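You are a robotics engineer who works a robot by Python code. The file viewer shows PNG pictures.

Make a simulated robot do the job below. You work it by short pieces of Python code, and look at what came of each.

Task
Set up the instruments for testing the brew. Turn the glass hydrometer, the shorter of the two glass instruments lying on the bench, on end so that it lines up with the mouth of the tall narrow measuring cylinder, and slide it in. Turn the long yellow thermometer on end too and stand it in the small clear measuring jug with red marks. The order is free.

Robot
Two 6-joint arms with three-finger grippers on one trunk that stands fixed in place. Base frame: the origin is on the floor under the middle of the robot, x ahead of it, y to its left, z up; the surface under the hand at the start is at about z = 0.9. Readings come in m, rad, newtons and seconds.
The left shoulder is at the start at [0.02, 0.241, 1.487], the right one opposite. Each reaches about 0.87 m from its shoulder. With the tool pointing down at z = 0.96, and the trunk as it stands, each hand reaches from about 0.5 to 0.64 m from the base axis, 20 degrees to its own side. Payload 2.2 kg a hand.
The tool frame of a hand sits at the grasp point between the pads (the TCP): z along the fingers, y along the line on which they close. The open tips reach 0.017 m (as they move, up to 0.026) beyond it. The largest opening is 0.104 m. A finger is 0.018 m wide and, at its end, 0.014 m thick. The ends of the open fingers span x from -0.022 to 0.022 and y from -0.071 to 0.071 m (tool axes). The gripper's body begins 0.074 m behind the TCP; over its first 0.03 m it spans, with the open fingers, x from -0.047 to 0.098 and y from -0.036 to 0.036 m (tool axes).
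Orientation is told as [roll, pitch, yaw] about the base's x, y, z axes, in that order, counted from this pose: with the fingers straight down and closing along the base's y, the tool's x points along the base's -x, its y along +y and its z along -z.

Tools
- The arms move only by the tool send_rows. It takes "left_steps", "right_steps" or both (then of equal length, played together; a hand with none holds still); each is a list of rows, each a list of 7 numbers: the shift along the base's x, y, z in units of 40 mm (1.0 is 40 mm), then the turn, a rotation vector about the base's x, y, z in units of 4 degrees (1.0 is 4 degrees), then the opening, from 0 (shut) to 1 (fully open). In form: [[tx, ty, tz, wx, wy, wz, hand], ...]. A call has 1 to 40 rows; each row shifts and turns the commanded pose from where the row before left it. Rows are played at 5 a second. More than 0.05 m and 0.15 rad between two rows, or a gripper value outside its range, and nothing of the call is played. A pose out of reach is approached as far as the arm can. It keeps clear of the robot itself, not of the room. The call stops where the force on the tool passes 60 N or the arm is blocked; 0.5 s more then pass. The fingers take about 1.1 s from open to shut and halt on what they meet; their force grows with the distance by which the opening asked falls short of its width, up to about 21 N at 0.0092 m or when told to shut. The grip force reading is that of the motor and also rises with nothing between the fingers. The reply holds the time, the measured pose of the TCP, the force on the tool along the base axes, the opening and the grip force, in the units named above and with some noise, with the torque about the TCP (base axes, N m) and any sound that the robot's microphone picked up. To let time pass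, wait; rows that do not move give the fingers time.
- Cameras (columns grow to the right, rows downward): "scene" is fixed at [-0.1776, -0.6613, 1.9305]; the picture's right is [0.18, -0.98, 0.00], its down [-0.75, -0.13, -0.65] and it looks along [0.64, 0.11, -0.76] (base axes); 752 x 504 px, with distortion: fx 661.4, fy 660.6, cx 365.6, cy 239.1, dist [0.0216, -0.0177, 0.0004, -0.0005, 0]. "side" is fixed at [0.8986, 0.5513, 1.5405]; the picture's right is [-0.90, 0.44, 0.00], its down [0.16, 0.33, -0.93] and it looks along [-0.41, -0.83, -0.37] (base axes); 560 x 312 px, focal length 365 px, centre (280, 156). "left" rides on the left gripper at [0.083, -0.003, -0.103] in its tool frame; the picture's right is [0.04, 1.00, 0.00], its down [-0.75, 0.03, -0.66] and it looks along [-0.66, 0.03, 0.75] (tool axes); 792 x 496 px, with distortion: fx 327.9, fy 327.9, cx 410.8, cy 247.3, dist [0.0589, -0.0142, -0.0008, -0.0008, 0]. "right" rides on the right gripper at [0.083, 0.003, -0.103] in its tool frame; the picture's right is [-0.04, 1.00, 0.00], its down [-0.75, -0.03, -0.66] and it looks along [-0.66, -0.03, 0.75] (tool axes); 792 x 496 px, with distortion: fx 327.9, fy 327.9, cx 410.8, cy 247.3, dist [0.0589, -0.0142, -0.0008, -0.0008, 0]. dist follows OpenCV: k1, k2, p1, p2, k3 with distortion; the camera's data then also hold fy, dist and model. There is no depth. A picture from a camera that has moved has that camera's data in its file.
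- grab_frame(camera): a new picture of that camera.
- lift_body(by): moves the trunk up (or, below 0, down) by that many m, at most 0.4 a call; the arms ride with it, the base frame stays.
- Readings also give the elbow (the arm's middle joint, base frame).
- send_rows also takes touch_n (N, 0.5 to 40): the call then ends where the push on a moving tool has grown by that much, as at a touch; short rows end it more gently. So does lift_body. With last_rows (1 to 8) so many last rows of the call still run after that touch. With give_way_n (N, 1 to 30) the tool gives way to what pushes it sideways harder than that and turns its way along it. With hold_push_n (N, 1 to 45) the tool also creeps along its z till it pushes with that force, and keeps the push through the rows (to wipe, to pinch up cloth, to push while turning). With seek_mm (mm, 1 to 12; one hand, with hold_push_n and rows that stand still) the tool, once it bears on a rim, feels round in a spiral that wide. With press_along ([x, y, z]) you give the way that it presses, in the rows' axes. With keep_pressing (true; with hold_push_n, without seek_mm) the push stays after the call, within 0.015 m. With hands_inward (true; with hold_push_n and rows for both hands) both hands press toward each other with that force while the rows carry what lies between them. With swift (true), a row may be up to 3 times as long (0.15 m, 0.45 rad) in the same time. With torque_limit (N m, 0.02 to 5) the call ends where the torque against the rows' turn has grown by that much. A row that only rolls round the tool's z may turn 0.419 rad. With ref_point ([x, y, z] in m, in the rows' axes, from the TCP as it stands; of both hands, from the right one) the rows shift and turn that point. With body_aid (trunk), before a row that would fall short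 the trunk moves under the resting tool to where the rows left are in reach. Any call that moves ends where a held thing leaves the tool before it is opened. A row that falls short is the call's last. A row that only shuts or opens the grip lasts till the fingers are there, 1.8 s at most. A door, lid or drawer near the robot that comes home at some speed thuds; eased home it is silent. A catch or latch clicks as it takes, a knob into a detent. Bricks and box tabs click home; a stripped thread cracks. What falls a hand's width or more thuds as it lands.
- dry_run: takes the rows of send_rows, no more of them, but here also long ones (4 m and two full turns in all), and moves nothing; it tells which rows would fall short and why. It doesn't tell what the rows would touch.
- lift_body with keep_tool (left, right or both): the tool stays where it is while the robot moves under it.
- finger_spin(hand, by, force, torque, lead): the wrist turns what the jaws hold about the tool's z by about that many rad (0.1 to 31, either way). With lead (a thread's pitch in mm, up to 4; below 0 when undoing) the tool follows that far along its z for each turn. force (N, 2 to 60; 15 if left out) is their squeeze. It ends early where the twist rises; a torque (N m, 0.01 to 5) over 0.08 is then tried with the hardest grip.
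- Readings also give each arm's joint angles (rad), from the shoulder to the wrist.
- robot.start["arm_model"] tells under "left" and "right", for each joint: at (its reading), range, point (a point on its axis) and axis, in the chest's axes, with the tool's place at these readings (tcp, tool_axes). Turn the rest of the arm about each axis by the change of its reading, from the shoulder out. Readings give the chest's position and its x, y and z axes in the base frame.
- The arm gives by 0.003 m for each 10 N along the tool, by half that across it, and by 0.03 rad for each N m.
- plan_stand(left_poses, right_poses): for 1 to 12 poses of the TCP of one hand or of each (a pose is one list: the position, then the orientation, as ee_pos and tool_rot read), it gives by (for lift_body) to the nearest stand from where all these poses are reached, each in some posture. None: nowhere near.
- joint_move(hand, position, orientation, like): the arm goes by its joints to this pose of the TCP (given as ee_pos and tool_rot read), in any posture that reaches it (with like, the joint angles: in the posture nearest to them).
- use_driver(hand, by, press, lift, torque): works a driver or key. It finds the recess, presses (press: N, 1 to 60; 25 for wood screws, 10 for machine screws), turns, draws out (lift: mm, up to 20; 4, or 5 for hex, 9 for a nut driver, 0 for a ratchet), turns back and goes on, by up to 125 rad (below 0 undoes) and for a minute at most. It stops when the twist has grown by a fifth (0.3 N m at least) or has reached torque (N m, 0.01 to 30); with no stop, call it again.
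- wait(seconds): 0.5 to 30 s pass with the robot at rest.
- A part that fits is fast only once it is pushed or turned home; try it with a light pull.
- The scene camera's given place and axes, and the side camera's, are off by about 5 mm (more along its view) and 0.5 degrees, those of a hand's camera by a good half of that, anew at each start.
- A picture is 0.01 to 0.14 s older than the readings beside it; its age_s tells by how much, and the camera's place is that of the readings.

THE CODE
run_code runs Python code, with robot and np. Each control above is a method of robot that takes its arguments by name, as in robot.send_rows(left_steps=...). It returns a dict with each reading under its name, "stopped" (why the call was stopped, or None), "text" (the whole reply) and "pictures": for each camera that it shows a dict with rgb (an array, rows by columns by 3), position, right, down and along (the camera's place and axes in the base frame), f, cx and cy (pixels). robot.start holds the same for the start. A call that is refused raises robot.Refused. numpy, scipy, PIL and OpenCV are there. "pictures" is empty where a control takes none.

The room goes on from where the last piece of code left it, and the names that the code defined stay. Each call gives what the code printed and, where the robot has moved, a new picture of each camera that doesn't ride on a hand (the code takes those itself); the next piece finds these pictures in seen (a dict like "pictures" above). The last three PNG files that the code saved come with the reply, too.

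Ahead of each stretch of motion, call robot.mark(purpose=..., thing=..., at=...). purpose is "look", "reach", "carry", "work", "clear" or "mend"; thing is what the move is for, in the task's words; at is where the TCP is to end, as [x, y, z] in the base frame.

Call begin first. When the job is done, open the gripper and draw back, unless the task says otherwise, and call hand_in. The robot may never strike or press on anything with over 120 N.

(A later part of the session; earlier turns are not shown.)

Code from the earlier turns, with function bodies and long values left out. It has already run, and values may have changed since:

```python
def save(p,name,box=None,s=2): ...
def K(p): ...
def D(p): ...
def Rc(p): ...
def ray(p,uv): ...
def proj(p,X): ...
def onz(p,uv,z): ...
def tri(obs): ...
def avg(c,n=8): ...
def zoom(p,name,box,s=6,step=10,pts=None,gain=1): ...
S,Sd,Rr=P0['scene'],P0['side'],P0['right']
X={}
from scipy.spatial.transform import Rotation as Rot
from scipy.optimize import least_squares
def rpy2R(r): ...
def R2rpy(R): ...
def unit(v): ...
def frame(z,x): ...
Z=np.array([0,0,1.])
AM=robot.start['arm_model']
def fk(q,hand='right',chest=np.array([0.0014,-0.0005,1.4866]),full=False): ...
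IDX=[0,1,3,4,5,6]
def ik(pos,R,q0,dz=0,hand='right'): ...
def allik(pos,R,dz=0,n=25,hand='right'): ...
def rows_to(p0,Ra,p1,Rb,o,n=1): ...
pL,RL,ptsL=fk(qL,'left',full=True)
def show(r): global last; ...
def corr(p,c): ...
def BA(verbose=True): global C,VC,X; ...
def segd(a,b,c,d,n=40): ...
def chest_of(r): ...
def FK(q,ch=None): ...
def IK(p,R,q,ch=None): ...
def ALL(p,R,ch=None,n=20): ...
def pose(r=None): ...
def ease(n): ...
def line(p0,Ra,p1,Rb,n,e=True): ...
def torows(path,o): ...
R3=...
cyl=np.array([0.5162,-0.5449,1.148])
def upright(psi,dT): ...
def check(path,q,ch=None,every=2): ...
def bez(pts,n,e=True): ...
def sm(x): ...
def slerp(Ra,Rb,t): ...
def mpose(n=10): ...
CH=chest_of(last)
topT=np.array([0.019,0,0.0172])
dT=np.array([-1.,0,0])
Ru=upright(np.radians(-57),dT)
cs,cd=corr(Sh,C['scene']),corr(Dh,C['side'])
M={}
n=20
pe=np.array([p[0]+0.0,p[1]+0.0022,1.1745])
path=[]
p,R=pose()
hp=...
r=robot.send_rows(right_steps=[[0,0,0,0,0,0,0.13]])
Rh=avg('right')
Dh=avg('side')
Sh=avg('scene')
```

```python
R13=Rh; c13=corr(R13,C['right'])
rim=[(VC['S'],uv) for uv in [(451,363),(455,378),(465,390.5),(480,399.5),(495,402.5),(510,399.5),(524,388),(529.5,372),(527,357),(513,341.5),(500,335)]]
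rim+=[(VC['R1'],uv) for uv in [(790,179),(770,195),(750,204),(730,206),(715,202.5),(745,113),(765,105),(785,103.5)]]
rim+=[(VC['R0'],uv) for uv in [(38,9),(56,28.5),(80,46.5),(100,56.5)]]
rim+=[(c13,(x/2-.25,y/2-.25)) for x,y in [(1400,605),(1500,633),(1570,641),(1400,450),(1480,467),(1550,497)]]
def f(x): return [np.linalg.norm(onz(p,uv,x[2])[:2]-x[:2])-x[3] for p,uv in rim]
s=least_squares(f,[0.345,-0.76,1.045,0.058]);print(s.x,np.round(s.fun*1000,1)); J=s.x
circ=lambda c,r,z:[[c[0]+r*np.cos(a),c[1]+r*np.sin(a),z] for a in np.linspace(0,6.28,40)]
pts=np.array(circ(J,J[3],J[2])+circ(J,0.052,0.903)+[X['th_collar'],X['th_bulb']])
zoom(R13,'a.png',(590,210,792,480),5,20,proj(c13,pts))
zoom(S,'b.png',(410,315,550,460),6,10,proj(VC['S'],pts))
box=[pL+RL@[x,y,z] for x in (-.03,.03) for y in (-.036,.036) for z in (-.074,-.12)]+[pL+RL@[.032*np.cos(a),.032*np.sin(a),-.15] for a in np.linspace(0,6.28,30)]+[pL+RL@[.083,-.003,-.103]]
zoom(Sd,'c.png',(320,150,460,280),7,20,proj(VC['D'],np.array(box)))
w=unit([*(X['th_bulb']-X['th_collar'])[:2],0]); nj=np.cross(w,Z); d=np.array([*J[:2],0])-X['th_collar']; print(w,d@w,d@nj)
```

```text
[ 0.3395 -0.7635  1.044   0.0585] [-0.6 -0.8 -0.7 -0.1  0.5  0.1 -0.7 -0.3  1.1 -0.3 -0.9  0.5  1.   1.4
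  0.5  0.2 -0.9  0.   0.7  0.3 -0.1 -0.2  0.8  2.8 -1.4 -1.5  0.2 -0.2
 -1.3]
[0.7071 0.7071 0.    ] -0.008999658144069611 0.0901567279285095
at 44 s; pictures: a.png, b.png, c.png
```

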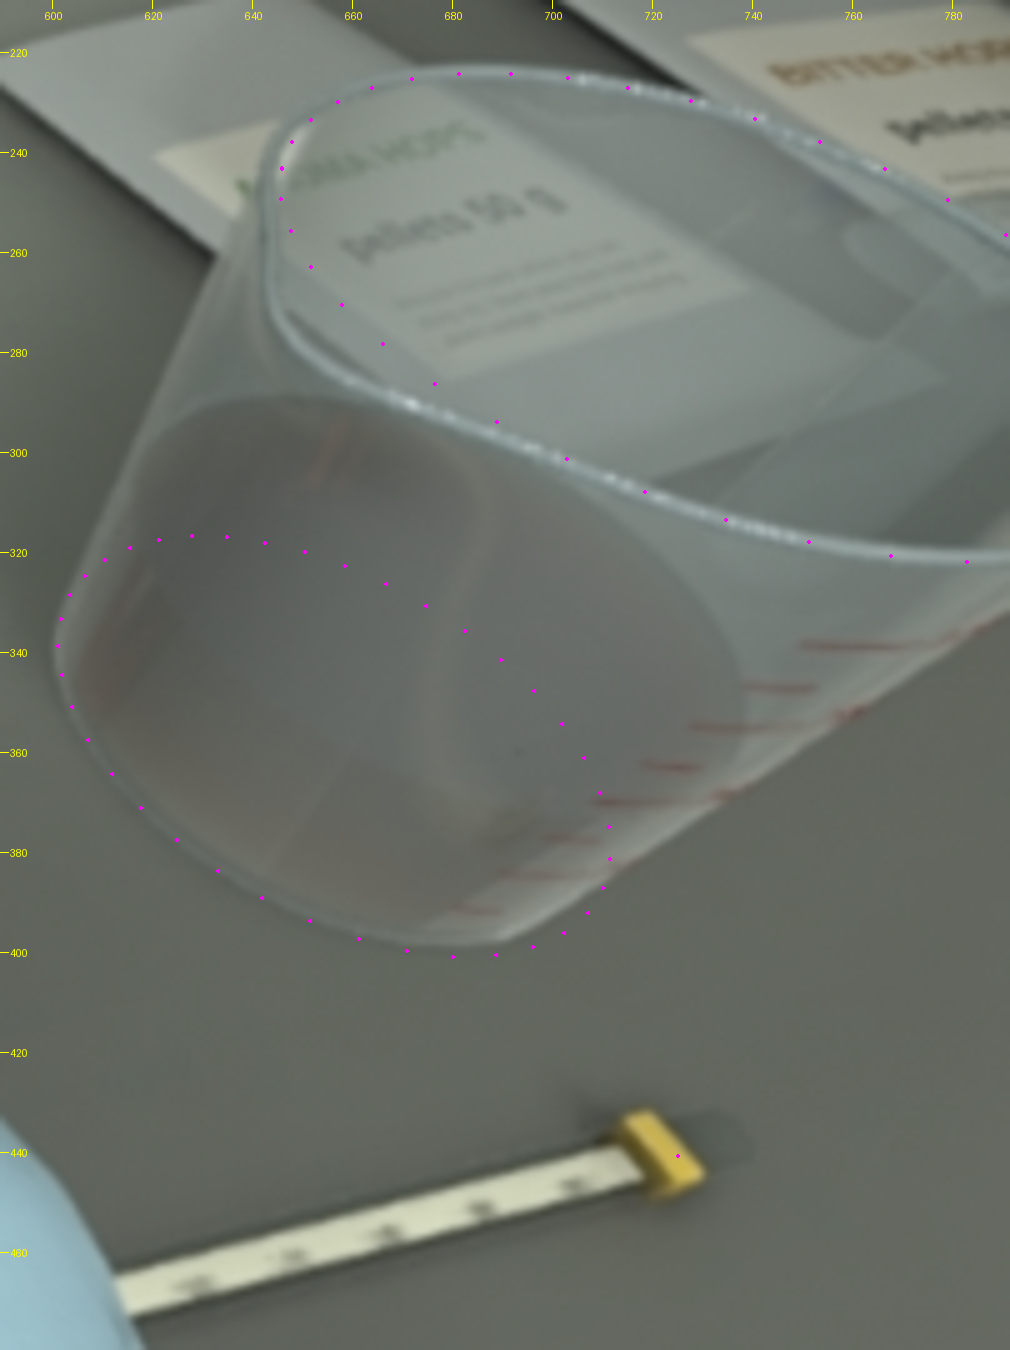

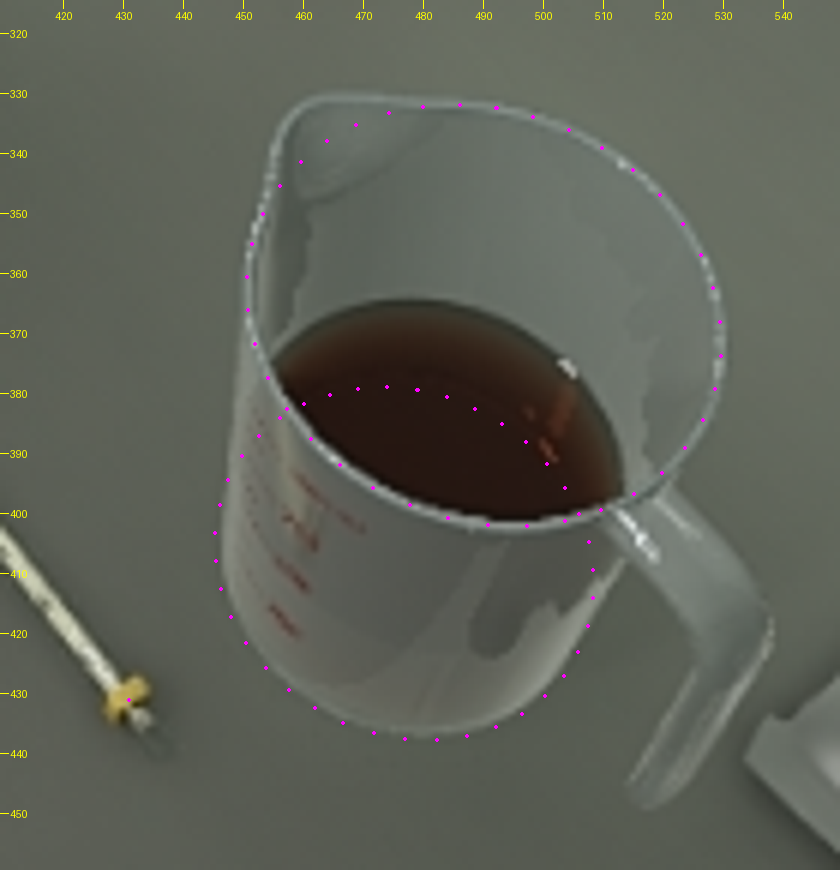

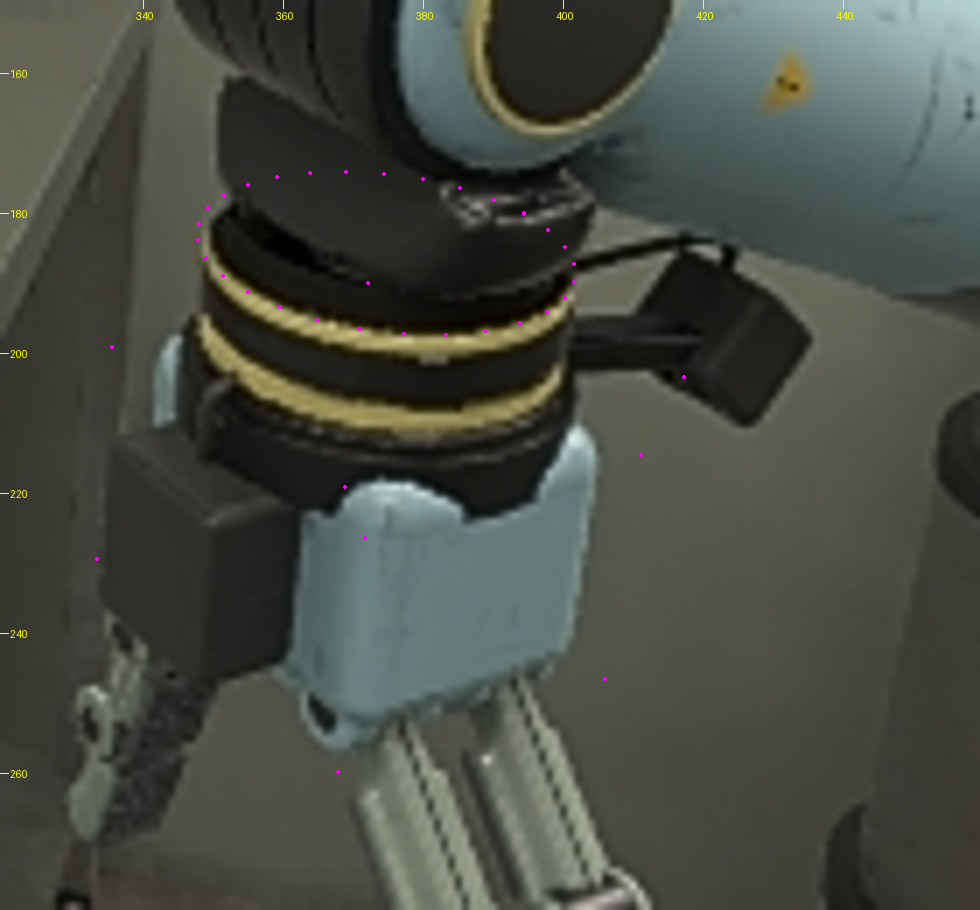

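```python
from scipy.spatial import cKDTree
def boxpts(x,y,z,n=4): return np.array([[a,b,c] for a in np.linspace(*x,n) for b in np.linspace(*y,n) for c in np.linspace(*z,n)])
HP=np.vstack([boxpts((-.023,.023),(-.025,.025),(0,.026)),boxpts((-.024,.024),(-.04,.04),(-.074,0),6),boxpts((-.026,.026),(-.036,.036),(-.245,-.074),8),boxpts((-.05,-.02),(-.02,.02),(-.12,-.078)),boxpts((.07,.112),(-.012,.018),(-.135,-.09)),boxpts((.03,.08),(-.005,.01),(-.15,-.11))])
jp=[]
for z in np.linspace(.9,1.045,30):
    rr=0.05+(z-.9)/.145*0.0095
    for a in np.linspace(-np.pi,np.pi,90):
        r2=rr+0.013*np.exp(-(a/0.35)**2)*max(0,(z-1.015)/.03); jp.append([J[0]+r2*np.cos(a+np.pi/4),J[1]+r2*np.sin(a+np.pi/4),z])
for s_ in np.linspace(0.06,0.105,10):
    for t_ in (-.009,0,.009): jp.append([*(J[:2]-w[:2]*s_+nj[:2]*t_),1.04])
cp=[x for z in np.linspace(.9,1.149,50) for x in circ(cyl,0.016,z)]+circ(cyl,0.034,0.904)
TJ,TC=cKDTree(jp),cKDTree(cp)
def RH(psi,b):
    psi,b=np.radians([psi,b]); h=np.array([np.cos(psi),np.sin(psi),0]); return frame(-Z*np.cos(b)+h*np.sin(b),h*np.cos(b)+Z*np.sin(b))
def check2(path,q,held=None,every=1):
    for i,(p,R) in enumerate(path):
        q,e=IK(p,R,q); pts=FK(q)[2]; el=pts[3]; H=p+HP@R.T; A=np.linspace(pts[3],pts[5],30)
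        s=f"{i} {p.round(3)} q{q[IDX].round(2)} e{e:.4f} elz {el[2]:.2f} hand jug {TJ.query(H)[0].min():.3f} cyl {TC.query(H)[0].min():.3f} arm {min(TJ.query(A)[0].min(),TC.query(A)[0].min())-.045:.3f}"
        if held is not None:
            T=p+held@R.T; s+=f" | th jug {TJ.query(T)[0].min():.3f} cyl {TC.query(T)[0].min():.3f} low {T[:,2].min():.3f} tip {T[0].round(3)}"
        if i%every==0 or i==len(path)-1: print(s)
    return q
gTh=X['th_collar']+w*0.08; gTh[2]=0.9257
p,R=pose(); qc=np.array(last['right_joint angles'])
pe=gTh+Z*0.018
ps,ts=bez([p,p+[-0.05,0.0,0.04],np.array([0.335,-0.59,1.15]),pe+[-0.008,0.008,0.09],pe],20)
path=[(x,RH(-57-78*sm(i/16),90*(1-sm(i/15)))) for i,x in enumerate(ps)]; path[0]=(p,R)
q1=check2(path,qc)
rows=torows(path,0.24); print(np.abs(rows).max(0),max(np.linalg.norm(r[3:6]) for r in rows)*4/57.3)
```

```text
0 [ 0.507 -0.529  1.173] q[ 0.19  0.46  1.96 -0.85 -1.25 -2.13] e0.0000 elz 1.04 hand jug 0.209 cyl 0.003 arm 0.171
1 [ 0.506 -0.529  1.174] q[ 0.2   0.45  1.97 -0.84 -1.27 -2.14] e0.0000 elz 1.04 hand jug 0.209 cyl 0.003 arm 0.172
2 [ 0.502 -0.529  1.177] q[ 0.23  0.44  1.98 -0.81 -1.36 -2.19] e0.0000 elz 1.04 hand jug 0.210 cyl 0.004 arm 0.176
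3 [ 0.494 -0.53   1.18 ] q[ 0.29  0.43  1.99 -0.77 -1.49 -2.25] e0.0000 elz 1.04 hand jug 0.207 cyl 0.006 arm 0.182
4 [ 0.483 -0.532  1.183] q[ 0.35  0.43  1.99 -0.73 -1.65 -2.29] e0.0000 elz 1.05 hand jug 0.202 cyl 0.006 arm 0.187
5 [ 0.468 -0.537  1.184] q[ 0.43  0.45  1.98 -0.67 -1.84 -2.3 ] e0.0000 elz 1.07 hand jug 0.196 cyl 0.005 arm 0.189
6 [ 0.451 -0.543  1.181] q[ 0.48  0.5   1.95 -0.58 -2.01 -2.25] e0.0037 elz 1.08 hand jug 0.188 cyl 0.021 arm 0.183
7 [ 0.432 -0.551  1.174] q[ 0.46  0.54  1.9  -0.52 -2.01 -2.11] e0.0395 elz 1.08 hand jug 0.178 cyl 0.031 arm 0.165
8 [ 0.412 -0.561  1.162] q[ 0.24  1.16  2.03  0.59 -2.01 -1.38] e0.0504 elz 1.21 hand jug 0.160 cyl 0.047 arm 0.192
9 [ 0.393 -0.572  1.146] q[ 0.23  1.24  1.95  0.82 -2.01 -1.2 ] e0.0367 elz 1.23 hand jug 0.136 cyl 0.061 arm 0.183
10 [ 0.376 -0.584  1.125] q[ 0.23  1.24  1.85  0.94 -2.01 -1.09] e0.0186 elz 1.24 hand jug 0.107 cyl 0.075 arm 0.167
11 [ 0.361 -0.595  1.102] q[ 0.23  1.23  1.73  1.02 -1.99 -1.03] e0.0000 elz 1.23 hand jug 0.082 cyl 0.090 arm 0.148
12 [ 0.35  -0.605  1.077] q[-0.1   1.53  1.69  1.39 -1.57 -0.87] e0.0000 elz 1.32 hand jug 0.064 cyl 0.100 arm 0.147
13 [ 0.343 -0.614  1.051] q[-0.21  1.57  1.61  1.51 -1.43 -0.86] e0.0075 elz 1.33 hand jug 0.048 cyl 0.111 arm 0.139
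14 [ 0.339 -0.622  1.026] q[-0.28  1.57  1.55  1.56 -1.32 -0.86] e0.0098 elz 1.33 hand jug 0.039 cyl 0.121 arm 0.138
15 [ 0.337 -0.627  1.003] q[-0.35  1.57  1.52  1.59 -1.23 -0.85] e0.0069 elz 1.33 hand jug 0.032 cyl 0.128 arm 0.139
16 [ 0.337 -0.632  0.982] q[-0.41  1.57  1.51  1.6  -1.15 -0.85] e0.0012 elz 1.32 hand jug 0.028 cyl 0.130 arm 0.121
17 [ 0.337 -0.634  0.966] q[-0.25  1.39  1.49  1.41 -1.29 -0.87] e0.0000 elz 1.27 hand jug 0.025 cyl 0.130 arm 0.105
18 [ 0.338 -0.636  0.954] q[-0.19  1.31  1.46  1.34 -1.34 -0.9 ] e0.0000 elz 1.25 hand jug 0.020 cyl 0.131 arm 0.094
19 [ 0.338 -0.637  0.946] q[-0.16  1.27  1.44  1.3  -1.36 -0.91] e0.0000 elz 1.23 hand jug 0.020 cyl 0.130 arm 0.087
20 [ 0.339 -0.637  0.944] q[-0.15  1.26  1.44  1.29 -1.36 -0.92] e0.0000 elz 1.23 hand jug 0.019 cyl 0.130 arm 0.085
[0.4973 0.2889 0.6454 2.2463 0.8003 1.815  0.24  ] 0.20169622030457102
at 44 s; pictures: none, as the robot has not moved
```

```python
from scipy.special import comb
def FKv(Q):
    m=AM['right']; N=len(Q); c,A=CH; R=np.tile(A,(N,1,1)); t=np.tile(c,(N,1)); pts={}
    for j,i in enumerate(IDX):
        p=np.array(m['point'][i]); pts[i]=R@p+t
        Ri=Rot.from_rotvec(np.outer(Q[:,j]-m['at'][i],unit(m['axis'][i]))).as_matrix()
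        t=t+np.einsum('nij,nj->ni',R,p-Ri@p); R=R@Ri
    return R@np.array(m['tcp'])+t,R@np.array(m['tool_axes']).T,pts[3],pts[5]
def sdcyl(P,c,r,zt):
    a=np.linalg.norm(P[...,:2]-c[:2],axis=-1)-r; b=P[...,2]-zt
    return np.where((a>0)&(b>0),np.hypot(a,b),np.maximum(a,b))
def sdj(P): return np.minimum(sdcyl(P,J,0.0595,1.045),sdcyl(P,np.array([*J[:2],0])+w*0.055,0.018,1.045))
def sdc(P): return np.minimum(sdcyl(P,cyl,0.017,1.149),sdcyl(P,cyl,0.034,0.91))
QLO=np.array([-1.0,-0.3,0.45,-2.7,-1.9,-2.85]);QHI=np.array([2.8,1.3,2.35,2.7,-0.4,2.85])
def bern(ts,k): return np.array([[comb(k,i)*t**i*(1-t)**(k-i) for i in range(k+1)] for t in ts])
def plan(qa,qb,extra,k=6,N=33):
    qa,qb=qa[IDX],qb[IDX]; ts=np.linspace(0,1,N); B=bern(ts,k)
    def f(x):
        Q=B@np.vstack([qa,x.reshape(-1,6),qb]); p,R,el,wr=FKv(Q)
        return np.concatenate([np.diff(p,axis=0).ravel()*1.0,np.diff(R,axis=0).ravel()*0.1,np.diff(Q,axis=0).ravel()*0.1,np.diff(p,2,axis=0).ravel()*4,
            (np.maximum(0,Q-QHI)+np.maximum(0,QLO-Q)).ravel()*2,extra(ts,p,R,el,wr)])
    s=least_squares(f,np.linspace(qa,qb,k+1)[1:-1].ravel(),max_nfev=200)
    return np.vstack([qa,s.x.reshape(-1,6),qb])
def sample(Cq,n,start,ts=None):
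    p,R,_,_=FKv(bern(ease(n) if ts is None else ts,len(Cq)-1)@Cq); R=Rot.from_matrix(R).as_matrix()
    path=list(zip(p,R)); path[0]=start; return path
def hand(p,R): return p[:,None]+np.einsum('nij,mj->nmi',R,HP)
def ex1(ts,p,R,el,wr):
    H=hand(p,R)
    return np.r_[np.maximum(0,np.minimum(0.04,0.002+0.12*ts)-sdc(H).min(1))*3,np.maximum(0,np.minimum(0.04,0.018+0.15*(1-ts))-sdj(H).min(1))*3,np.maximum(0,pe[2]+0.25*np.minimum(1-ts,.4)-p[:,2])*2]
p,R=pose(); qa,_=IK(p,R,qc); qb,e=IK(pe,RH(-135,0),q1); print(qb,e)
Cq=plan(qa,qb,ex1); path=sample(Cq,24,(p,R)); check2(path,qa,every=2)
rows=torows(path,0.24); print(np.abs(rows).max(0),max(np.linalg.norm(r[3:6]) for r in rows)*4/57.3)
print(robot.dry_run(right_steps=rows+[[0,0,-0.45,0,0,0,.2]])['text'])
thtip=np.array([-0.199,0,0.0215])
for psi in (-90,-100,-110,-120,-135):
    for b,zt in [(90,1.06),(78,1.06),(67,1.06),(80,0.905),(67,0.905)]:
        Rr_=RH(psi,b); pp=np.array([*J[:2],zt])-Rr_@thtip
        q,e=IK(pp,Rr_,np.array([0.4,0.8,0,1.5,-0.8,-1.2,-2])); print(psi,b,zt,end=' '); check2([(pp,Rr_)],q)
```

```text
[-0.1527  1.262   0.      1.4355  1.2864 -1.3647 -0.9171] 4.826021396108219e-13
0 [ 0.507 -0.529  1.173] q[ 0.19  0.46  1.96 -0.85 -1.25 -2.13] e0.0000 elz 1.04 hand jug 0.209 cyl 0.003 arm 0.171
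2 [ 0.5   -0.533  1.176] q[ 0.17  0.48  1.99 -0.83 -1.28 -2.09] e0.0000 elz 1.04 hand jug 0.204 cyl 0.003 arm 0.172
4 [ 0.479 -0.544  1.182] q[ 0.15  0.56  2.05 -0.75 -1.39 -2.01] e0.0000 elz 1.05 hand jug 0.193 cyl 0.011 arm 0.177
6 [ 0.452 -0.558  1.182] q[ 0.11  0.68  2.11 -0.61 -1.56 -1.88] e0.0000 elz 1.08 hand jug 0.172 cyl 0.022 arm 0.184
8 [ 0.427 -0.572  1.167] q[ 0.08  0.82  2.14 -0.41 -1.72 -1.7 ] e0.0000 elz 1.10 hand jug 0.147 cyl 0.034 arm 0.185
10 [ 0.41  -0.586  1.136] q[ 0.06  0.94  2.11 -0.14 -1.83 -1.48] e0.0000 elz 1.14 hand jug 0.120 cyl 0.052 arm 0.174
12 [ 0.396 -0.598  1.097] q[ 0.04  1.03  2.03  0.15 -1.85 -1.27] e0.0000 elz 1.16 hand jug 0.085 cyl 0.067 arm 0.150
14 [ 0.383 -0.609  1.058] q[ 0.02  1.11  1.92  0.44 -1.8  -1.1 ] e0.0000 elz 1.18 hand jug 0.063 cyl 0.079 arm 0.124
16 [ 0.37  -0.617  1.022] q[-0.02  1.18  1.8   0.7  -1.69 -0.96] e0.0000 elz 1.20 hand jug 0.057 cyl 0.089 arm 0.105
18 [ 0.357 -0.623  0.991] q[-0.07  1.23  1.68  0.93 -1.57 -0.87] e0.0000 elz 1.22 hand jug 0.049 cyl 0.097 arm 0.101
20 [ 0.346 -0.629  0.966] q[-0.12  1.26  1.56  1.12 -1.46 -0.84] e0.0000 elz 1.23 hand jug 0.031 cyl 0.110 arm 0.114
22 [ 0.341 -0.635  0.95 ] q[-0.15  1.26  1.47  1.24 -1.39 -0.88] e0.0000 elz 1.23 hand jug 0.020 cyl 0.124 arm 0.095
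24 [ 0.339 -0.637  0.944] q[-0.15  1.26  1.44  1.29 -1.36 -0.92] e0.0000 elz 1.23 hand jug 0.019 cyl 0.130 arm 0.085
[0.3472 0.1812 0.5049 1.5654 0.3708 1.0986 0.24  ] 0.1256714819049213
every row is in reach
-90 90 1.06 0 [ 0.34  -0.742  1.259] q[-0.23  1.57  1.84  0.   -1.89 -1.33] e0.0131 elz 1.33 hand jug 0.169 cyl 0.150 arm 0.133
-90 78 1.06 0 [ 0.34  -0.784  1.259] q[-0.09  1.57  1.69  0.21 -1.74 -1.44] e0.0216 elz 1.33 hand jug 0.182 cyl 0.181 arm 0.156
-90 67 1.06 0 [ 0.34  -0.821  1.252] q[ 0.01  1.57  1.52  0.4  -1.6  -1.58] e0.0207 elz 1.34 hand jug 0.176 cyl 0.215 arm 0.196
-90 80 0.905 0 [ 0.34  -0.777  1.105] q[-0.19  1.2   1.64 -0.2  -1.6  -1.38] e0.0000 elz 1.21 hand jug 0.027 cyl 0.125 arm 0.117
-90 67 0.905 0 [ 0.34  -0.821  1.097] q[-0.24  1.38  1.51  0.2  -1.41 -1.35] e0.0000 elz 1.27 hand jug 0.024 cyl 0.132 arm 0.110
-100 90 1.06 0 [ 0.343 -0.742  1.259] q[ 0.11  1.21  1.76 -0.4  -1.92 -1.74] e0.0000 elz 1.22 hand jug 0.168 cyl 0.119 arm 0.118
-100 78 1.06 0 [ 0.336 -0.784  1.259] q[-0.01  1.5   1.68  0.15 -1.84 -1.49] e0.0000 elz 1.31 hand jug 0.181 cyl 0.161 arm 0.158
-100 67 1.06 0 [ 0.329 -0.821  1.252] q[ 0.01  1.57  1.52  0.41 -1.7  -1.51] e0.0043 elz 1.34 hand jug 0.176 cyl 0.203 arm 0.196
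-100 80 0.905 0 [ 0.337 -0.777  1.105] q[ 0.03  1.02  1.53 -0.37 -1.71 -1.54] e0.0000 elz 1.16 hand jug 0.026 cyl 0.085 arm 0.084
-100 67 0.905 0 [ 0.329 -0.821  1.097] q[ 0.01  1.19  1.43  0.02 -1.59 -1.5 ] e0.0000 elz 1.21 hand jug 0.024 cyl 0.107 arm 0.110
-110 90 1.06 0 [ 0.347 -0.743  1.259] q[ 0.35  0.98  1.6  -0.71 -1.92 -1.94] e0.0000 elz 1.17 hand jug 0.167 cyl 0.093 arm 0.092
-110 78 1.06 0 [ 0.333 -0.783  1.259] q[ 0.35  1.14  1.55 -0.33 -1.94 -1.85] e0.0000 elz 1.21 hand jug 0.181 cyl 0.146 arm 0.141
-110 67 1.06 0 [ 0.32  -0.818  1.252] q[ 0.35  1.27  1.45 -0.   -1.89 -1.77] e0.0000 elz 1.25 hand jug 0.176 cyl 0.195 arm 0.188
-110 80 0.905 0 [ 0.335 -0.776  1.105] q[ 0.21  0.9   1.38 -0.53 -1.78 -1.62] e0.0000 elz 1.13 hand jug 0.025 cyl 0.049 arm 0.054
-110 67 0.905 0 [ 0.32  -0.818  1.097] q[ 0.18  1.07  1.33 -0.13 -1.71 -1.56] e0.0000 elz 1.18 hand jug 0.024 cyl 0.090 arm 0.100
-120 90 1.06 0 [ 0.35  -0.745  1.259] q[ 0.53  0.85  1.4  -0.94 -1.93 -2.  ] e0.0000 elz 1.16 hand jug 0.167 cyl 0.084 arm 0.074
-120 78 1.06 0 [ 0.329 -0.781  1.259] q[ 0.54  0.99  1.39 -0.6  -1.98 -1.94] e0.0000 elz 1.19 hand jug 0.181 cyl 0.141 arm 0.131
-120 67 1.06 0 [ 0.311 -0.814  1.252] q[ 0.54  1.12  1.33 -0.28 -1.98 -1.86] e0.0000 elz 1.22 hand jug 0.176 cyl 0.194 arm 0.182
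-120 80 0.905 0 [ 0.333 -0.775  1.105] q[ 0.38  0.82  1.21 -0.66 -1.84 -1.64] e0.0000 elz 1.13 hand jug 0.024 cyl 0.030 arm 0.032
-120 67 0.905 0 [ 0.311 -0.814  1.097] q[ 0.34  0.98  1.2  -0.27 -1.81 -1.58] e0.0000 elz 1.17 hand jug 0.024 cyl 0.086 arm 0.090
-135 90 1.06 0 [ 0.355 -0.748  1.259] q[ 0.79  0.74  1.03 -1.18 -1.96 -1.94] e0.0000 elz 1.18 hand jug 0.166 cyl 0.084 arm 0.064
-135 78 1.06 0 [ 0.325 -0.778  1.259] q[ 0.79  0.86  1.09 -0.9  -2.01 -1.93] e0.0018 elz 1.20 hand jug 0.181 cyl 0.141 arm 0.120
-135 67 1.06 0 [ 0.299 -0.804  1.252] q[ 0.81  0.96  1.05 -0.64 -2.01 -1.88] e0.0093 elz 1.22 hand jug 0.176 cyl 0.194 arm 0.170
-135 80 0.905 0 [ 0.33  -0.773  1.105] q[ 0.65  0.73  0.85 -0.83 -1.9  -1.57] e0.0000 elz 1.15 hand jug 0.024 cyl 0.031 arm 0.028
-135 67 0.905 0 [ 0.299 -0.804  1.097] q[ 0.55  0.89  0.96 -0.45 -1.91 -1.55] e0.0000 elz 1.17 hand jug 0.024 cyl 0.088 arm 0.088
at 44 s; pictures: scene, side
```

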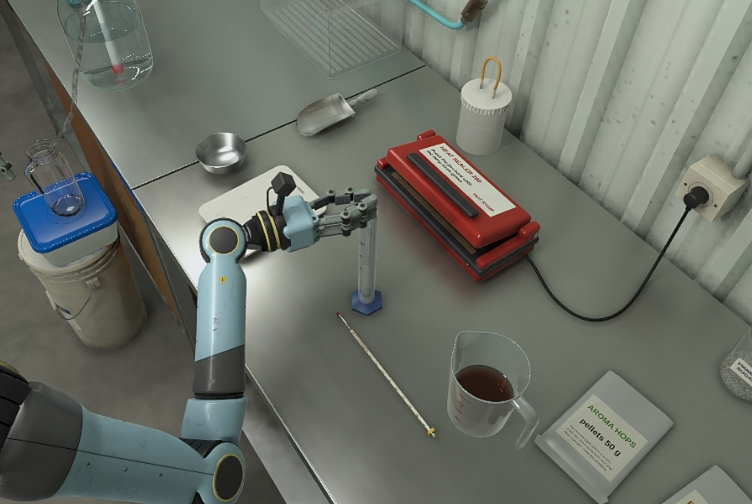

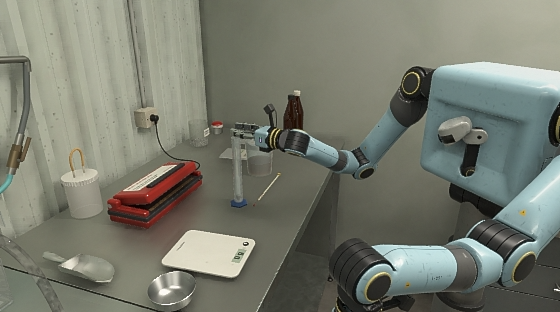

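```python
path2=[(x+Z*0.016*sm(i/2.5)*(1-sm((i-4)/12)),R_) for i,(x,R_) in enumerate(path)]
check2(path2,qa,every=2)
rows=torows(path2,[0.13]*4+[0.24]*20)
d=robot.dry_run(right_steps=rows); print(d['text'])
if 'short' not in d['text']:
    robot.mark(purpose='reach',thing='long yellow thermometer',at=gTh.tolist())
    show(robot.send_rows(right_steps=rows))
    R14=avg('right'); save(R14,'right.png'); c=corr(R14,C['right'])
    zoom(R14,'a.png',(310,0,530,400),3,20,proj(c,np.array([X['th_bulb'],X['th_collar'],X['th_n'],[*gTh[:2],0.906]])),1.0)
```

```text
0 [ 0.507 -0.529  1.173] q[ 0.19  0.46  1.96 -0.85 -1.25 -2.13] e0.0000 elz 1.04 hand jug 0.209 cyl 0.003 arm 0.171
2 [ 0.5   -0.533  1.19 ] q[ 0.2   0.5   2.01 -0.8  -1.3  -2.13] e0.0000 elz 1.05 hand jug 0.212 cyl 0.018 arm 0.174
4 [ 0.479 -0.544  1.198] q[ 0.17  0.58  2.07 -0.72 -1.42 -2.04] e0.0000 elz 1.06 hand jug 0.202 cyl 0.026 arm 0.181
6 [ 0.452 -0.558  1.197] q[ 0.14  0.7   2.13 -0.59 -1.58 -1.9 ] e0.0000 elz 1.08 hand jug 0.182 cyl 0.033 arm 0.188
8 [ 0.427 -0.572  1.179] q[ 0.1   0.84  2.16 -0.38 -1.75 -1.71] e0.0000 elz 1.11 hand jug 0.154 cyl 0.038 arm 0.190
10 [ 0.41  -0.586  1.144] q[ 0.07  0.95  2.12 -0.12 -1.84 -1.48] e0.0000 elz 1.14 hand jug 0.124 cyl 0.052 arm 0.177
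12 [ 0.396 -0.598  1.101] q[ 0.04  1.04  2.04  0.17 -1.85 -1.27] e0.0000 elz 1.17 hand jug 0.087 cyl 0.067 arm 0.152
14 [ 0.383 -0.609  1.059] q[ 0.02  1.11  1.92  0.44 -1.8  -1.09] e0.0000 elz 1.19 hand jug 0.064 cyl 0.079 arm 0.124
16 [ 0.37  -0.617  1.022] q[-0.02  1.18  1.8   0.7  -1.69 -0.96] e0.0000 elz 1.20 hand jug 0.057 cyl 0.089 arm 0.105
18 [ 0.357 -0.623  0.991] q[-0.07  1.23  1.68  0.93 -1.57 -0.87] e0.0000 elz 1.22 hand jug 0.049 cyl 0.097 arm 0.101
20 [ 0.346 -0.629  0.966] q[-0.12  1.26  1.56  1.12 -1.46 -0.84] e0.0000 elz 1.23 hand jug 0.031 cyl 0.110 arm 0.114
22 [ 0.341 -0.635  0.95 ] q[-0.15  1.26  1.47  1.24 -1.39 -0.88] e0.0000 elz 1.23 hand jug 0.020 cyl 0.124 arm 0.095
24 [ 0.339 -0.637  0.944] q[-0.15  1.26  1.44  1.29 -1.36 -0.92] e0.0000 elz 1.23 hand jug 0.019 cyl 0.130 arm 0.085
every row is in reach
{'stopped': None, 't': 49.3, 'right_ee_pos': [0.3385, -0.637, 0.9443], 'right_tool_rot': [-0.006, -0.002, 0.782], 'right_wrist_force': [0.2, 0.0, -0.1], 'right_moment': [0.05, 0.01, -0.01], 'right_opening': 0.0249, 'right_finger_force': 0.1, 'right_joint angles': [-0.168, 1.276, 0.0, 1.447, 1.295, -1.347, -0.901], 'right_elbow': [0.0384, -0.5712, 1.2338], 'chest position': [0.0044, 0.0004, 1.3369]}
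{"right joints allow a turn about the tool's z of": [3.84, -2.094]}
at 49 s; pictures: scene, side, right.png, a.png
```

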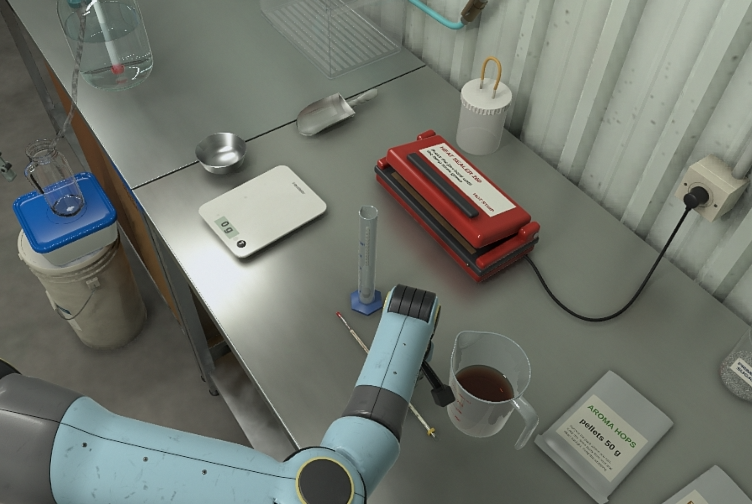

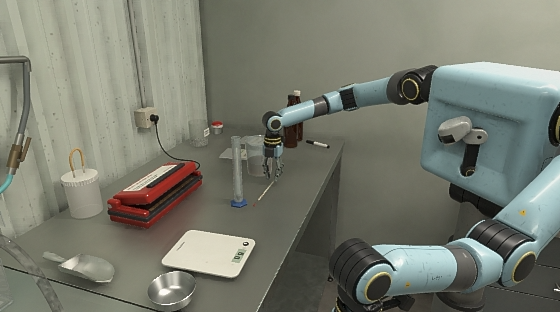

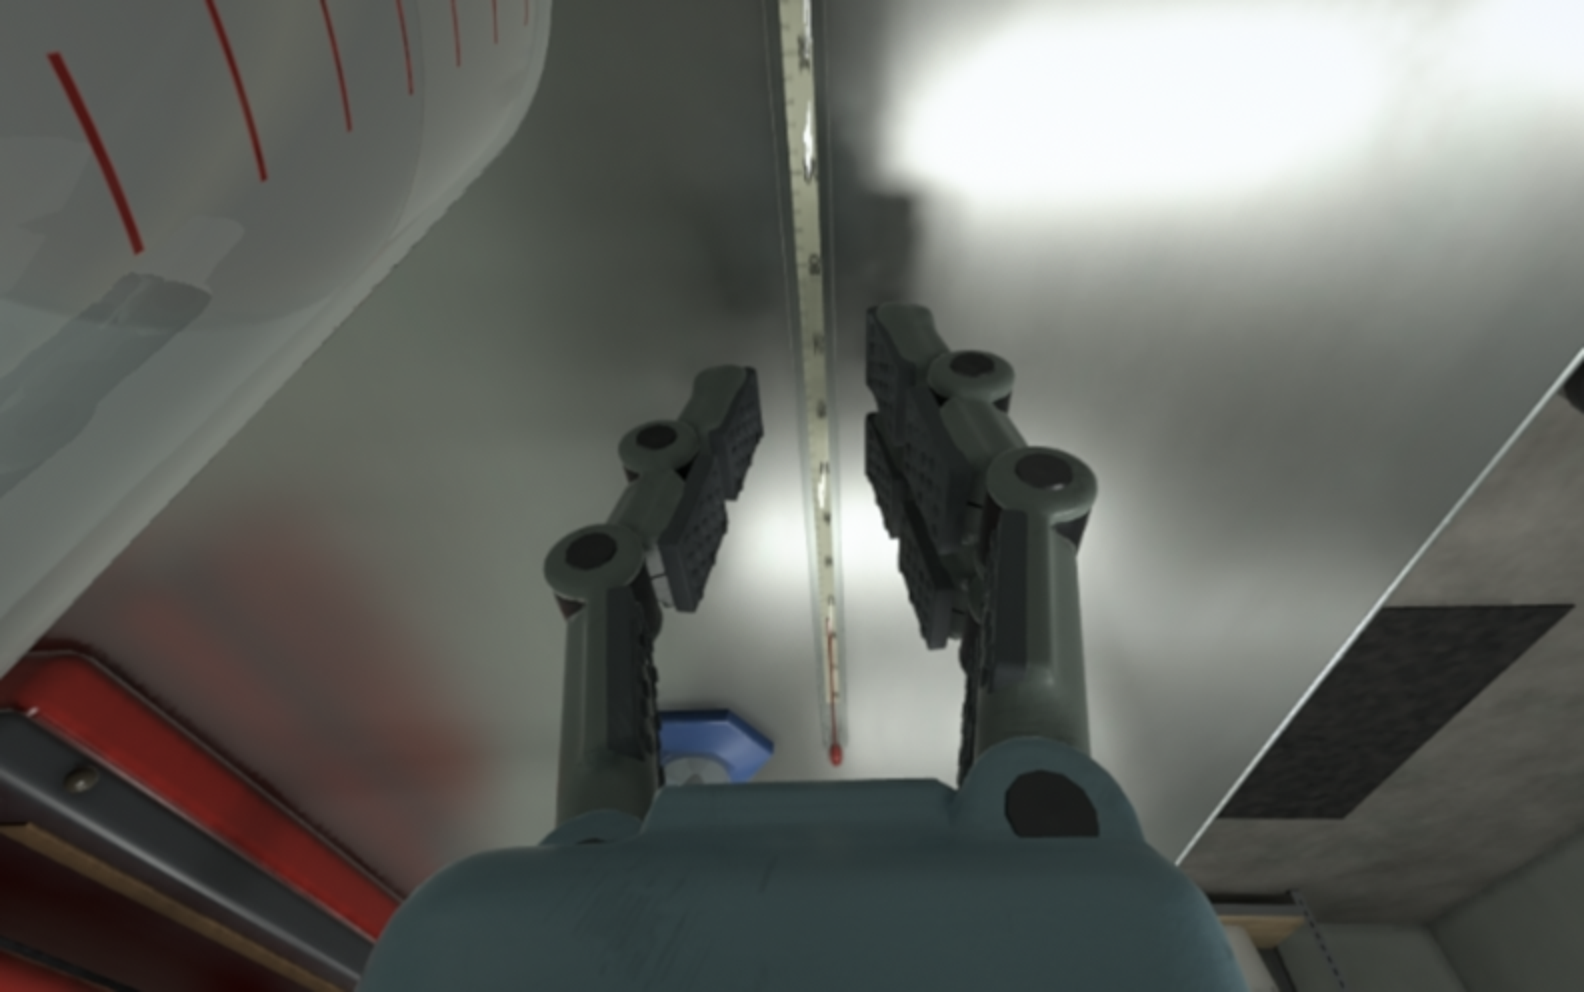

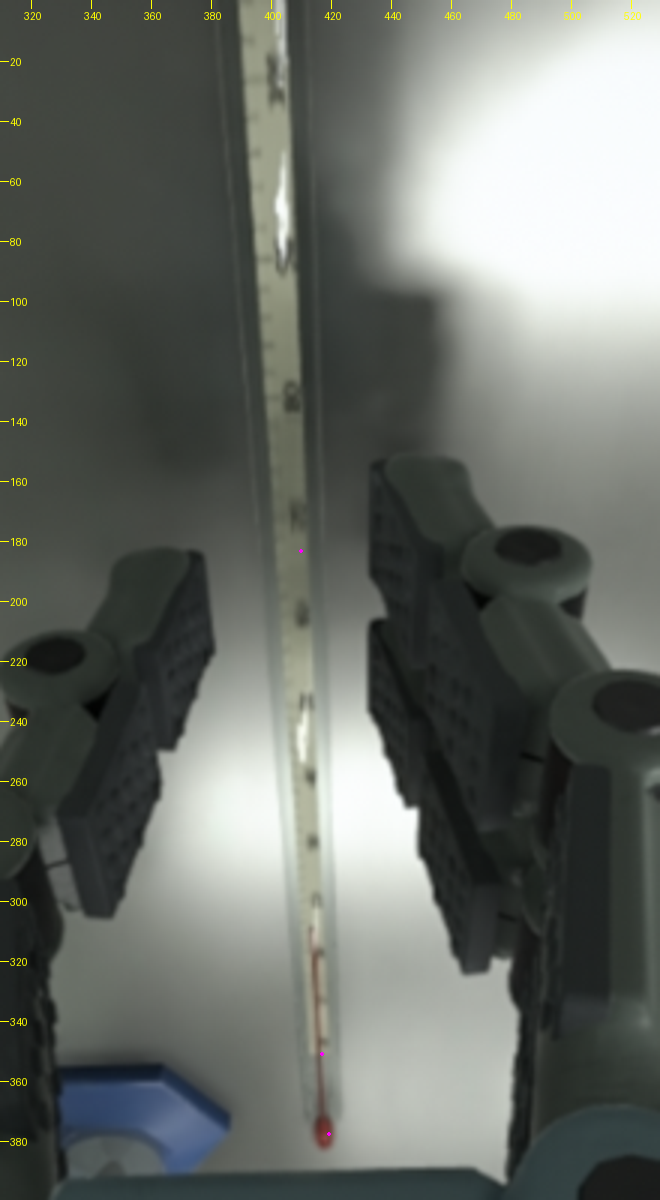

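```python
rows=[[0,0,-0.12,0,0,0,0.2]]*3+[[0,0,-0.05,0,0,0,0.2]]+[[0,0,-0.022,0,0,0,0.2]]*4
show(robot.send_rows(right_steps=rows,touch_n=3))
if pose()[0][2]<0.9285:
    show(robot.send_rows(right_steps=[[0,0,0,0,0,0,0.01]]*3))
R15=avg('right'); c=corr(R15,C['right'])
zoom(R15,'a.png',(310,0,530,410),3,20,proj(c,np.array([X['th_bulb'],X['th_collar'],X['th_n']])),1.0)
```

```text
{'stopped': None, 't': 51.3, 'right_ee_pos': [0.3398, -0.6369, 0.9254], 'right_tool_rot': [-0.006, 0.0, 0.782], 'right_wrist_force': [-0.6, 0.1, 0.9], 'right_moment': [0.01, 0.03, -0.02], 'right_opening': 0.0207, 'right_finger_force': 0.1, 'right_joint angles': [-0.124, 1.199, 0.0, 1.41, 1.222, -1.37, -0.934], 'right_elbow': [0.0343, -0.5606, 1.2104], 'chest position': [0.0044, 0.0005, 1.337]}
{"right joints allow a turn about the tool's z of": [3.84, -1.92]}
{'stopped': None, 't': 52.7, 'right_ee_pos': [0.3399, -0.6371, 0.925], 'right_tool_rot': [-0.006, 0.0, 0.782], 'right_wrist_force': [0.6, 0.2, 0.6], 'right_moment': [0.0, -0.08, -0.01], 'right_opening': 0.0118, 'right_finger_force': 20.5, 'right_joint angles': [-0.12, 1.197, 0.0, 1.407, 1.218, -1.374, -0.935], 'right_elbow': [0.0356, -0.5594, 1.2078], 'chest position': [0.0044, 0.0005, 1.3369]}
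{'left_mean force': [0.0, 0.2, -0.03], 'right_mean force': [-0.33, -0.02, 0.86], "right joints allow a turn about the tool's z of": [3.84, -1.92]}
at 53 s; pictures: scene, side, a.png
```

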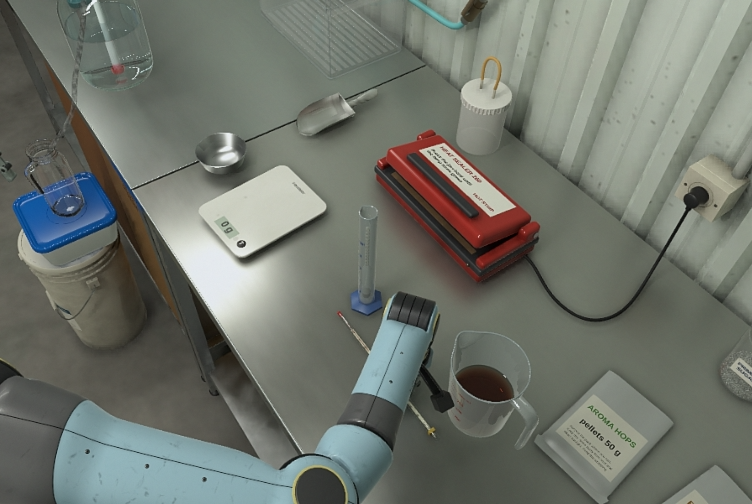

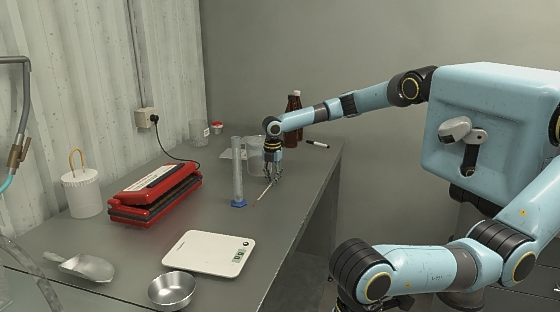

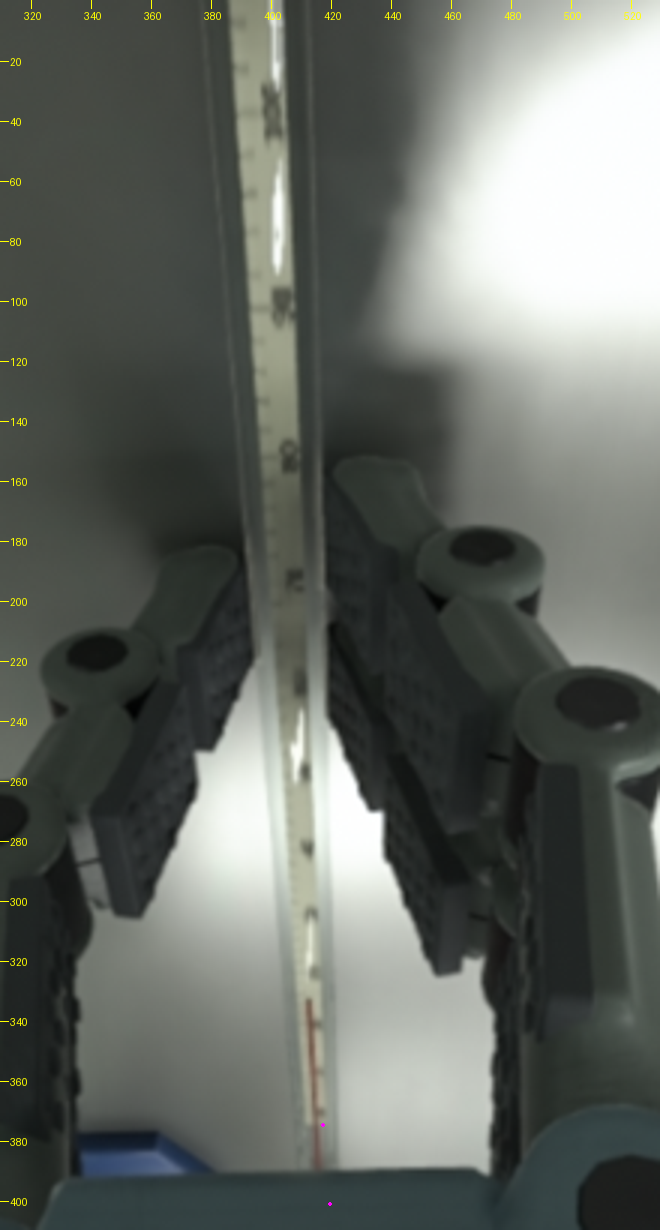

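```python
pg,Rgm=pose(); qc=np.array(last['right_joint angles'])
bt=X['th_bulb']+w*0.008; bt[2]=0.9055; co=X['th_collar'].copy(); co[2]=0.908
thtip=Rgm.T@(bt-pg); thco=Rgm.T@(co-pg); print(thtip,thco); thtip[1]=0;thco[1]=0
dTh=unit(thtip-thco); held=np.linspace(thtip,thco-dTh*0.02,40)
n=14; path=[]
for e in ease(n):
    R=Rot.from_rotvec(Z*np.radians(10)*e**2).as_matrix()@Rot.from_rotvec(np.cross(w,-Z)*np.radians(55)*e).as_matrix()@Rgm
    tp=pg+Rgm@thtip+Z*(0.003*sm(e*5)+0.005*e)-w*0.15*e**1.5+nj*(0.0*e)-nj*0.018*e
    path.append((tp-R@thtip,R))
q1=check2(path,qc,held)
rows=torows(path,0.01); print(max(np.linalg.norm(r[3:6]) for r in rows)*4/57.3); print(robot.dry_run(right_steps=rows)['text'])
```

```text
[-0.2002  0.0019  0.0195] [0.0807 0.0009 0.017 ]
0 [ 0.34  -0.637  0.925] q[-0.11  1.19  1.4   1.21 -1.38 -0.94] e0.0000 elz 1.21 hand jug 0.019 cyl 0.130 arm 0.069 | th jug 0.039 cyl 0.025 low 0.906 tip [ 0.482 -0.496  0.906]
1 [ 0.34  -0.637  0.928] q[-0.11  1.19  1.41  1.2  -1.4  -0.93] e0.0000 elz 1.21 hand jug 0.020 cyl 0.128 arm 0.073 | th jug 0.039 cyl 0.025 low 0.906 tip [ 0.482 -0.496  0.906]
2 [ 0.339 -0.637  0.936] q[-0.09  1.19  1.43  1.17 -1.44 -0.91] e0.0000 elz 1.21 hand jug 0.020 cyl 0.124 arm 0.083 | th jug 0.039 cyl 0.026 low 0.906 tip [ 0.48  -0.497  0.906]
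3 [ 0.337 -0.638  0.95 ] q[-0.07  1.2   1.46  1.12 -1.52 -0.88] e0.0000 elz 1.21 hand jug 0.021 cyl 0.120 arm 0.098 | th jug 0.038 cyl 0.027 low 0.908 tip [ 0.476 -0.499  0.908]
4 [ 0.334 -0.64   0.967] q[-0.03  1.19  1.49  1.05 -1.62 -0.86] e0.0000 elz 1.21 hand jug 0.025 cyl 0.115 arm 0.109 | th jug 0.037 cyl 0.029 low 0.910 tip [ 0.47  -0.503  0.91 ]
5 [ 0.331 -0.643  0.984] q[ 0.02  1.17  1.52  0.95 -1.74 -0.86] e0.0000 elz 1.20 hand jug 0.021 cyl 0.109 arm 0.100 | th jug 0.035 cyl 0.032 low 0.910 tip [ 0.462 -0.509  0.91 ]
6 [ 0.327 -0.647  1.002] q[ 0.08  1.14  1.54  0.84 -1.87 -0.89] e0.0000 elz 1.20 hand jug 0.016 cyl 0.100 arm 0.092 | th jug 0.032 cyl 0.038 low 0.910 tip [ 0.451 -0.517  0.91 ]
7 [ 0.324 -0.651  1.021] q[ 0.13  1.1   1.56  0.71 -1.98 -0.94] e0.0000 elz 1.19 hand jug 0.011 cyl 0.092 arm 0.085 | th jug 0.029 cyl 0.047 low 0.911 tip [ 0.438 -0.527  0.911]
8 [ 0.32  -0.655  1.038] q[ 0.1   1.14  1.61  0.68 -2.01 -0.95] e0.0093 elz 1.20 hand jug 0.010 cyl 0.085 arm 0.091 | th jug 0.029 cyl 0.059 low 0.912 tip [ 0.424 -0.538  0.912]
9 [ 0.317 -0.66   1.053] q[ 0.05  1.19  1.66  0.67 -2.01 -0.94] e0.0190 elz 1.21 hand jug 0.007 cyl 0.080 arm 0.099 | th jug 0.033 cyl 0.073 low 0.912 tip [ 0.41  -0.55   0.912]
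10 [ 0.314 -0.663  1.066] q[ 0.    1.25  1.71  0.66 -2.01 -0.94] e0.0263 elz 1.23 hand jug 0.012 cyl 0.076 arm 0.106 | th jug 0.037 cyl 0.088 low 0.913 tip [ 0.396 -0.562  0.913]
11 [ 0.311 -0.666  1.076] q[-0.05  1.29  1.75  0.65 -2.01 -0.93] e0.0314 elz 1.24 hand jug 0.015 cyl 0.073 arm 0.112 | th jug 0.039 cyl 0.103 low 0.913 tip [ 0.383 -0.573  0.913]
12 [ 0.308 -0.668  1.083] q[-0.09  1.33  1.78  0.65 -2.01 -0.92] e0.0345 elz 1.25 hand jug 0.018 cyl 0.072 arm 0.116 | th jug 0.041 cyl 0.115 low 0.913 tip [ 0.373 -0.581  0.913]
13 [ 0.307 -0.67   1.087] q[-0.12  1.36  1.8   0.64 -2.01 -0.91] e0.0362 elz 1.26 hand jug 0.018 cyl 0.072 arm 0.118 | th jug 0.041 cyl 0.123 low 0.913 tip [ 0.366 -0.587  0.913]
14 [ 0.306 -0.67   1.089] q[-0.13  1.37  1.81  0.64 -2.01 -0.91] e0.0366 elz 1.27 hand jug 0.018 cyl 0.071 arm 0.119 | th jug 0.042 cyl 0.126 low 0.914 tip [ 0.363 -0.589  0.914]
0.10418706296253115
right hand would fall short: row 8, 9, 10, 11, 12 (row 8: joint 5 at its end (1 is at the shoulder); short by 0.013 m and 0.07 rad; another posture of the arm reaches the last pose; with body_aid the robot looks for a place from which the rows are in reach)
at 53 s; pictures: scene, side
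```

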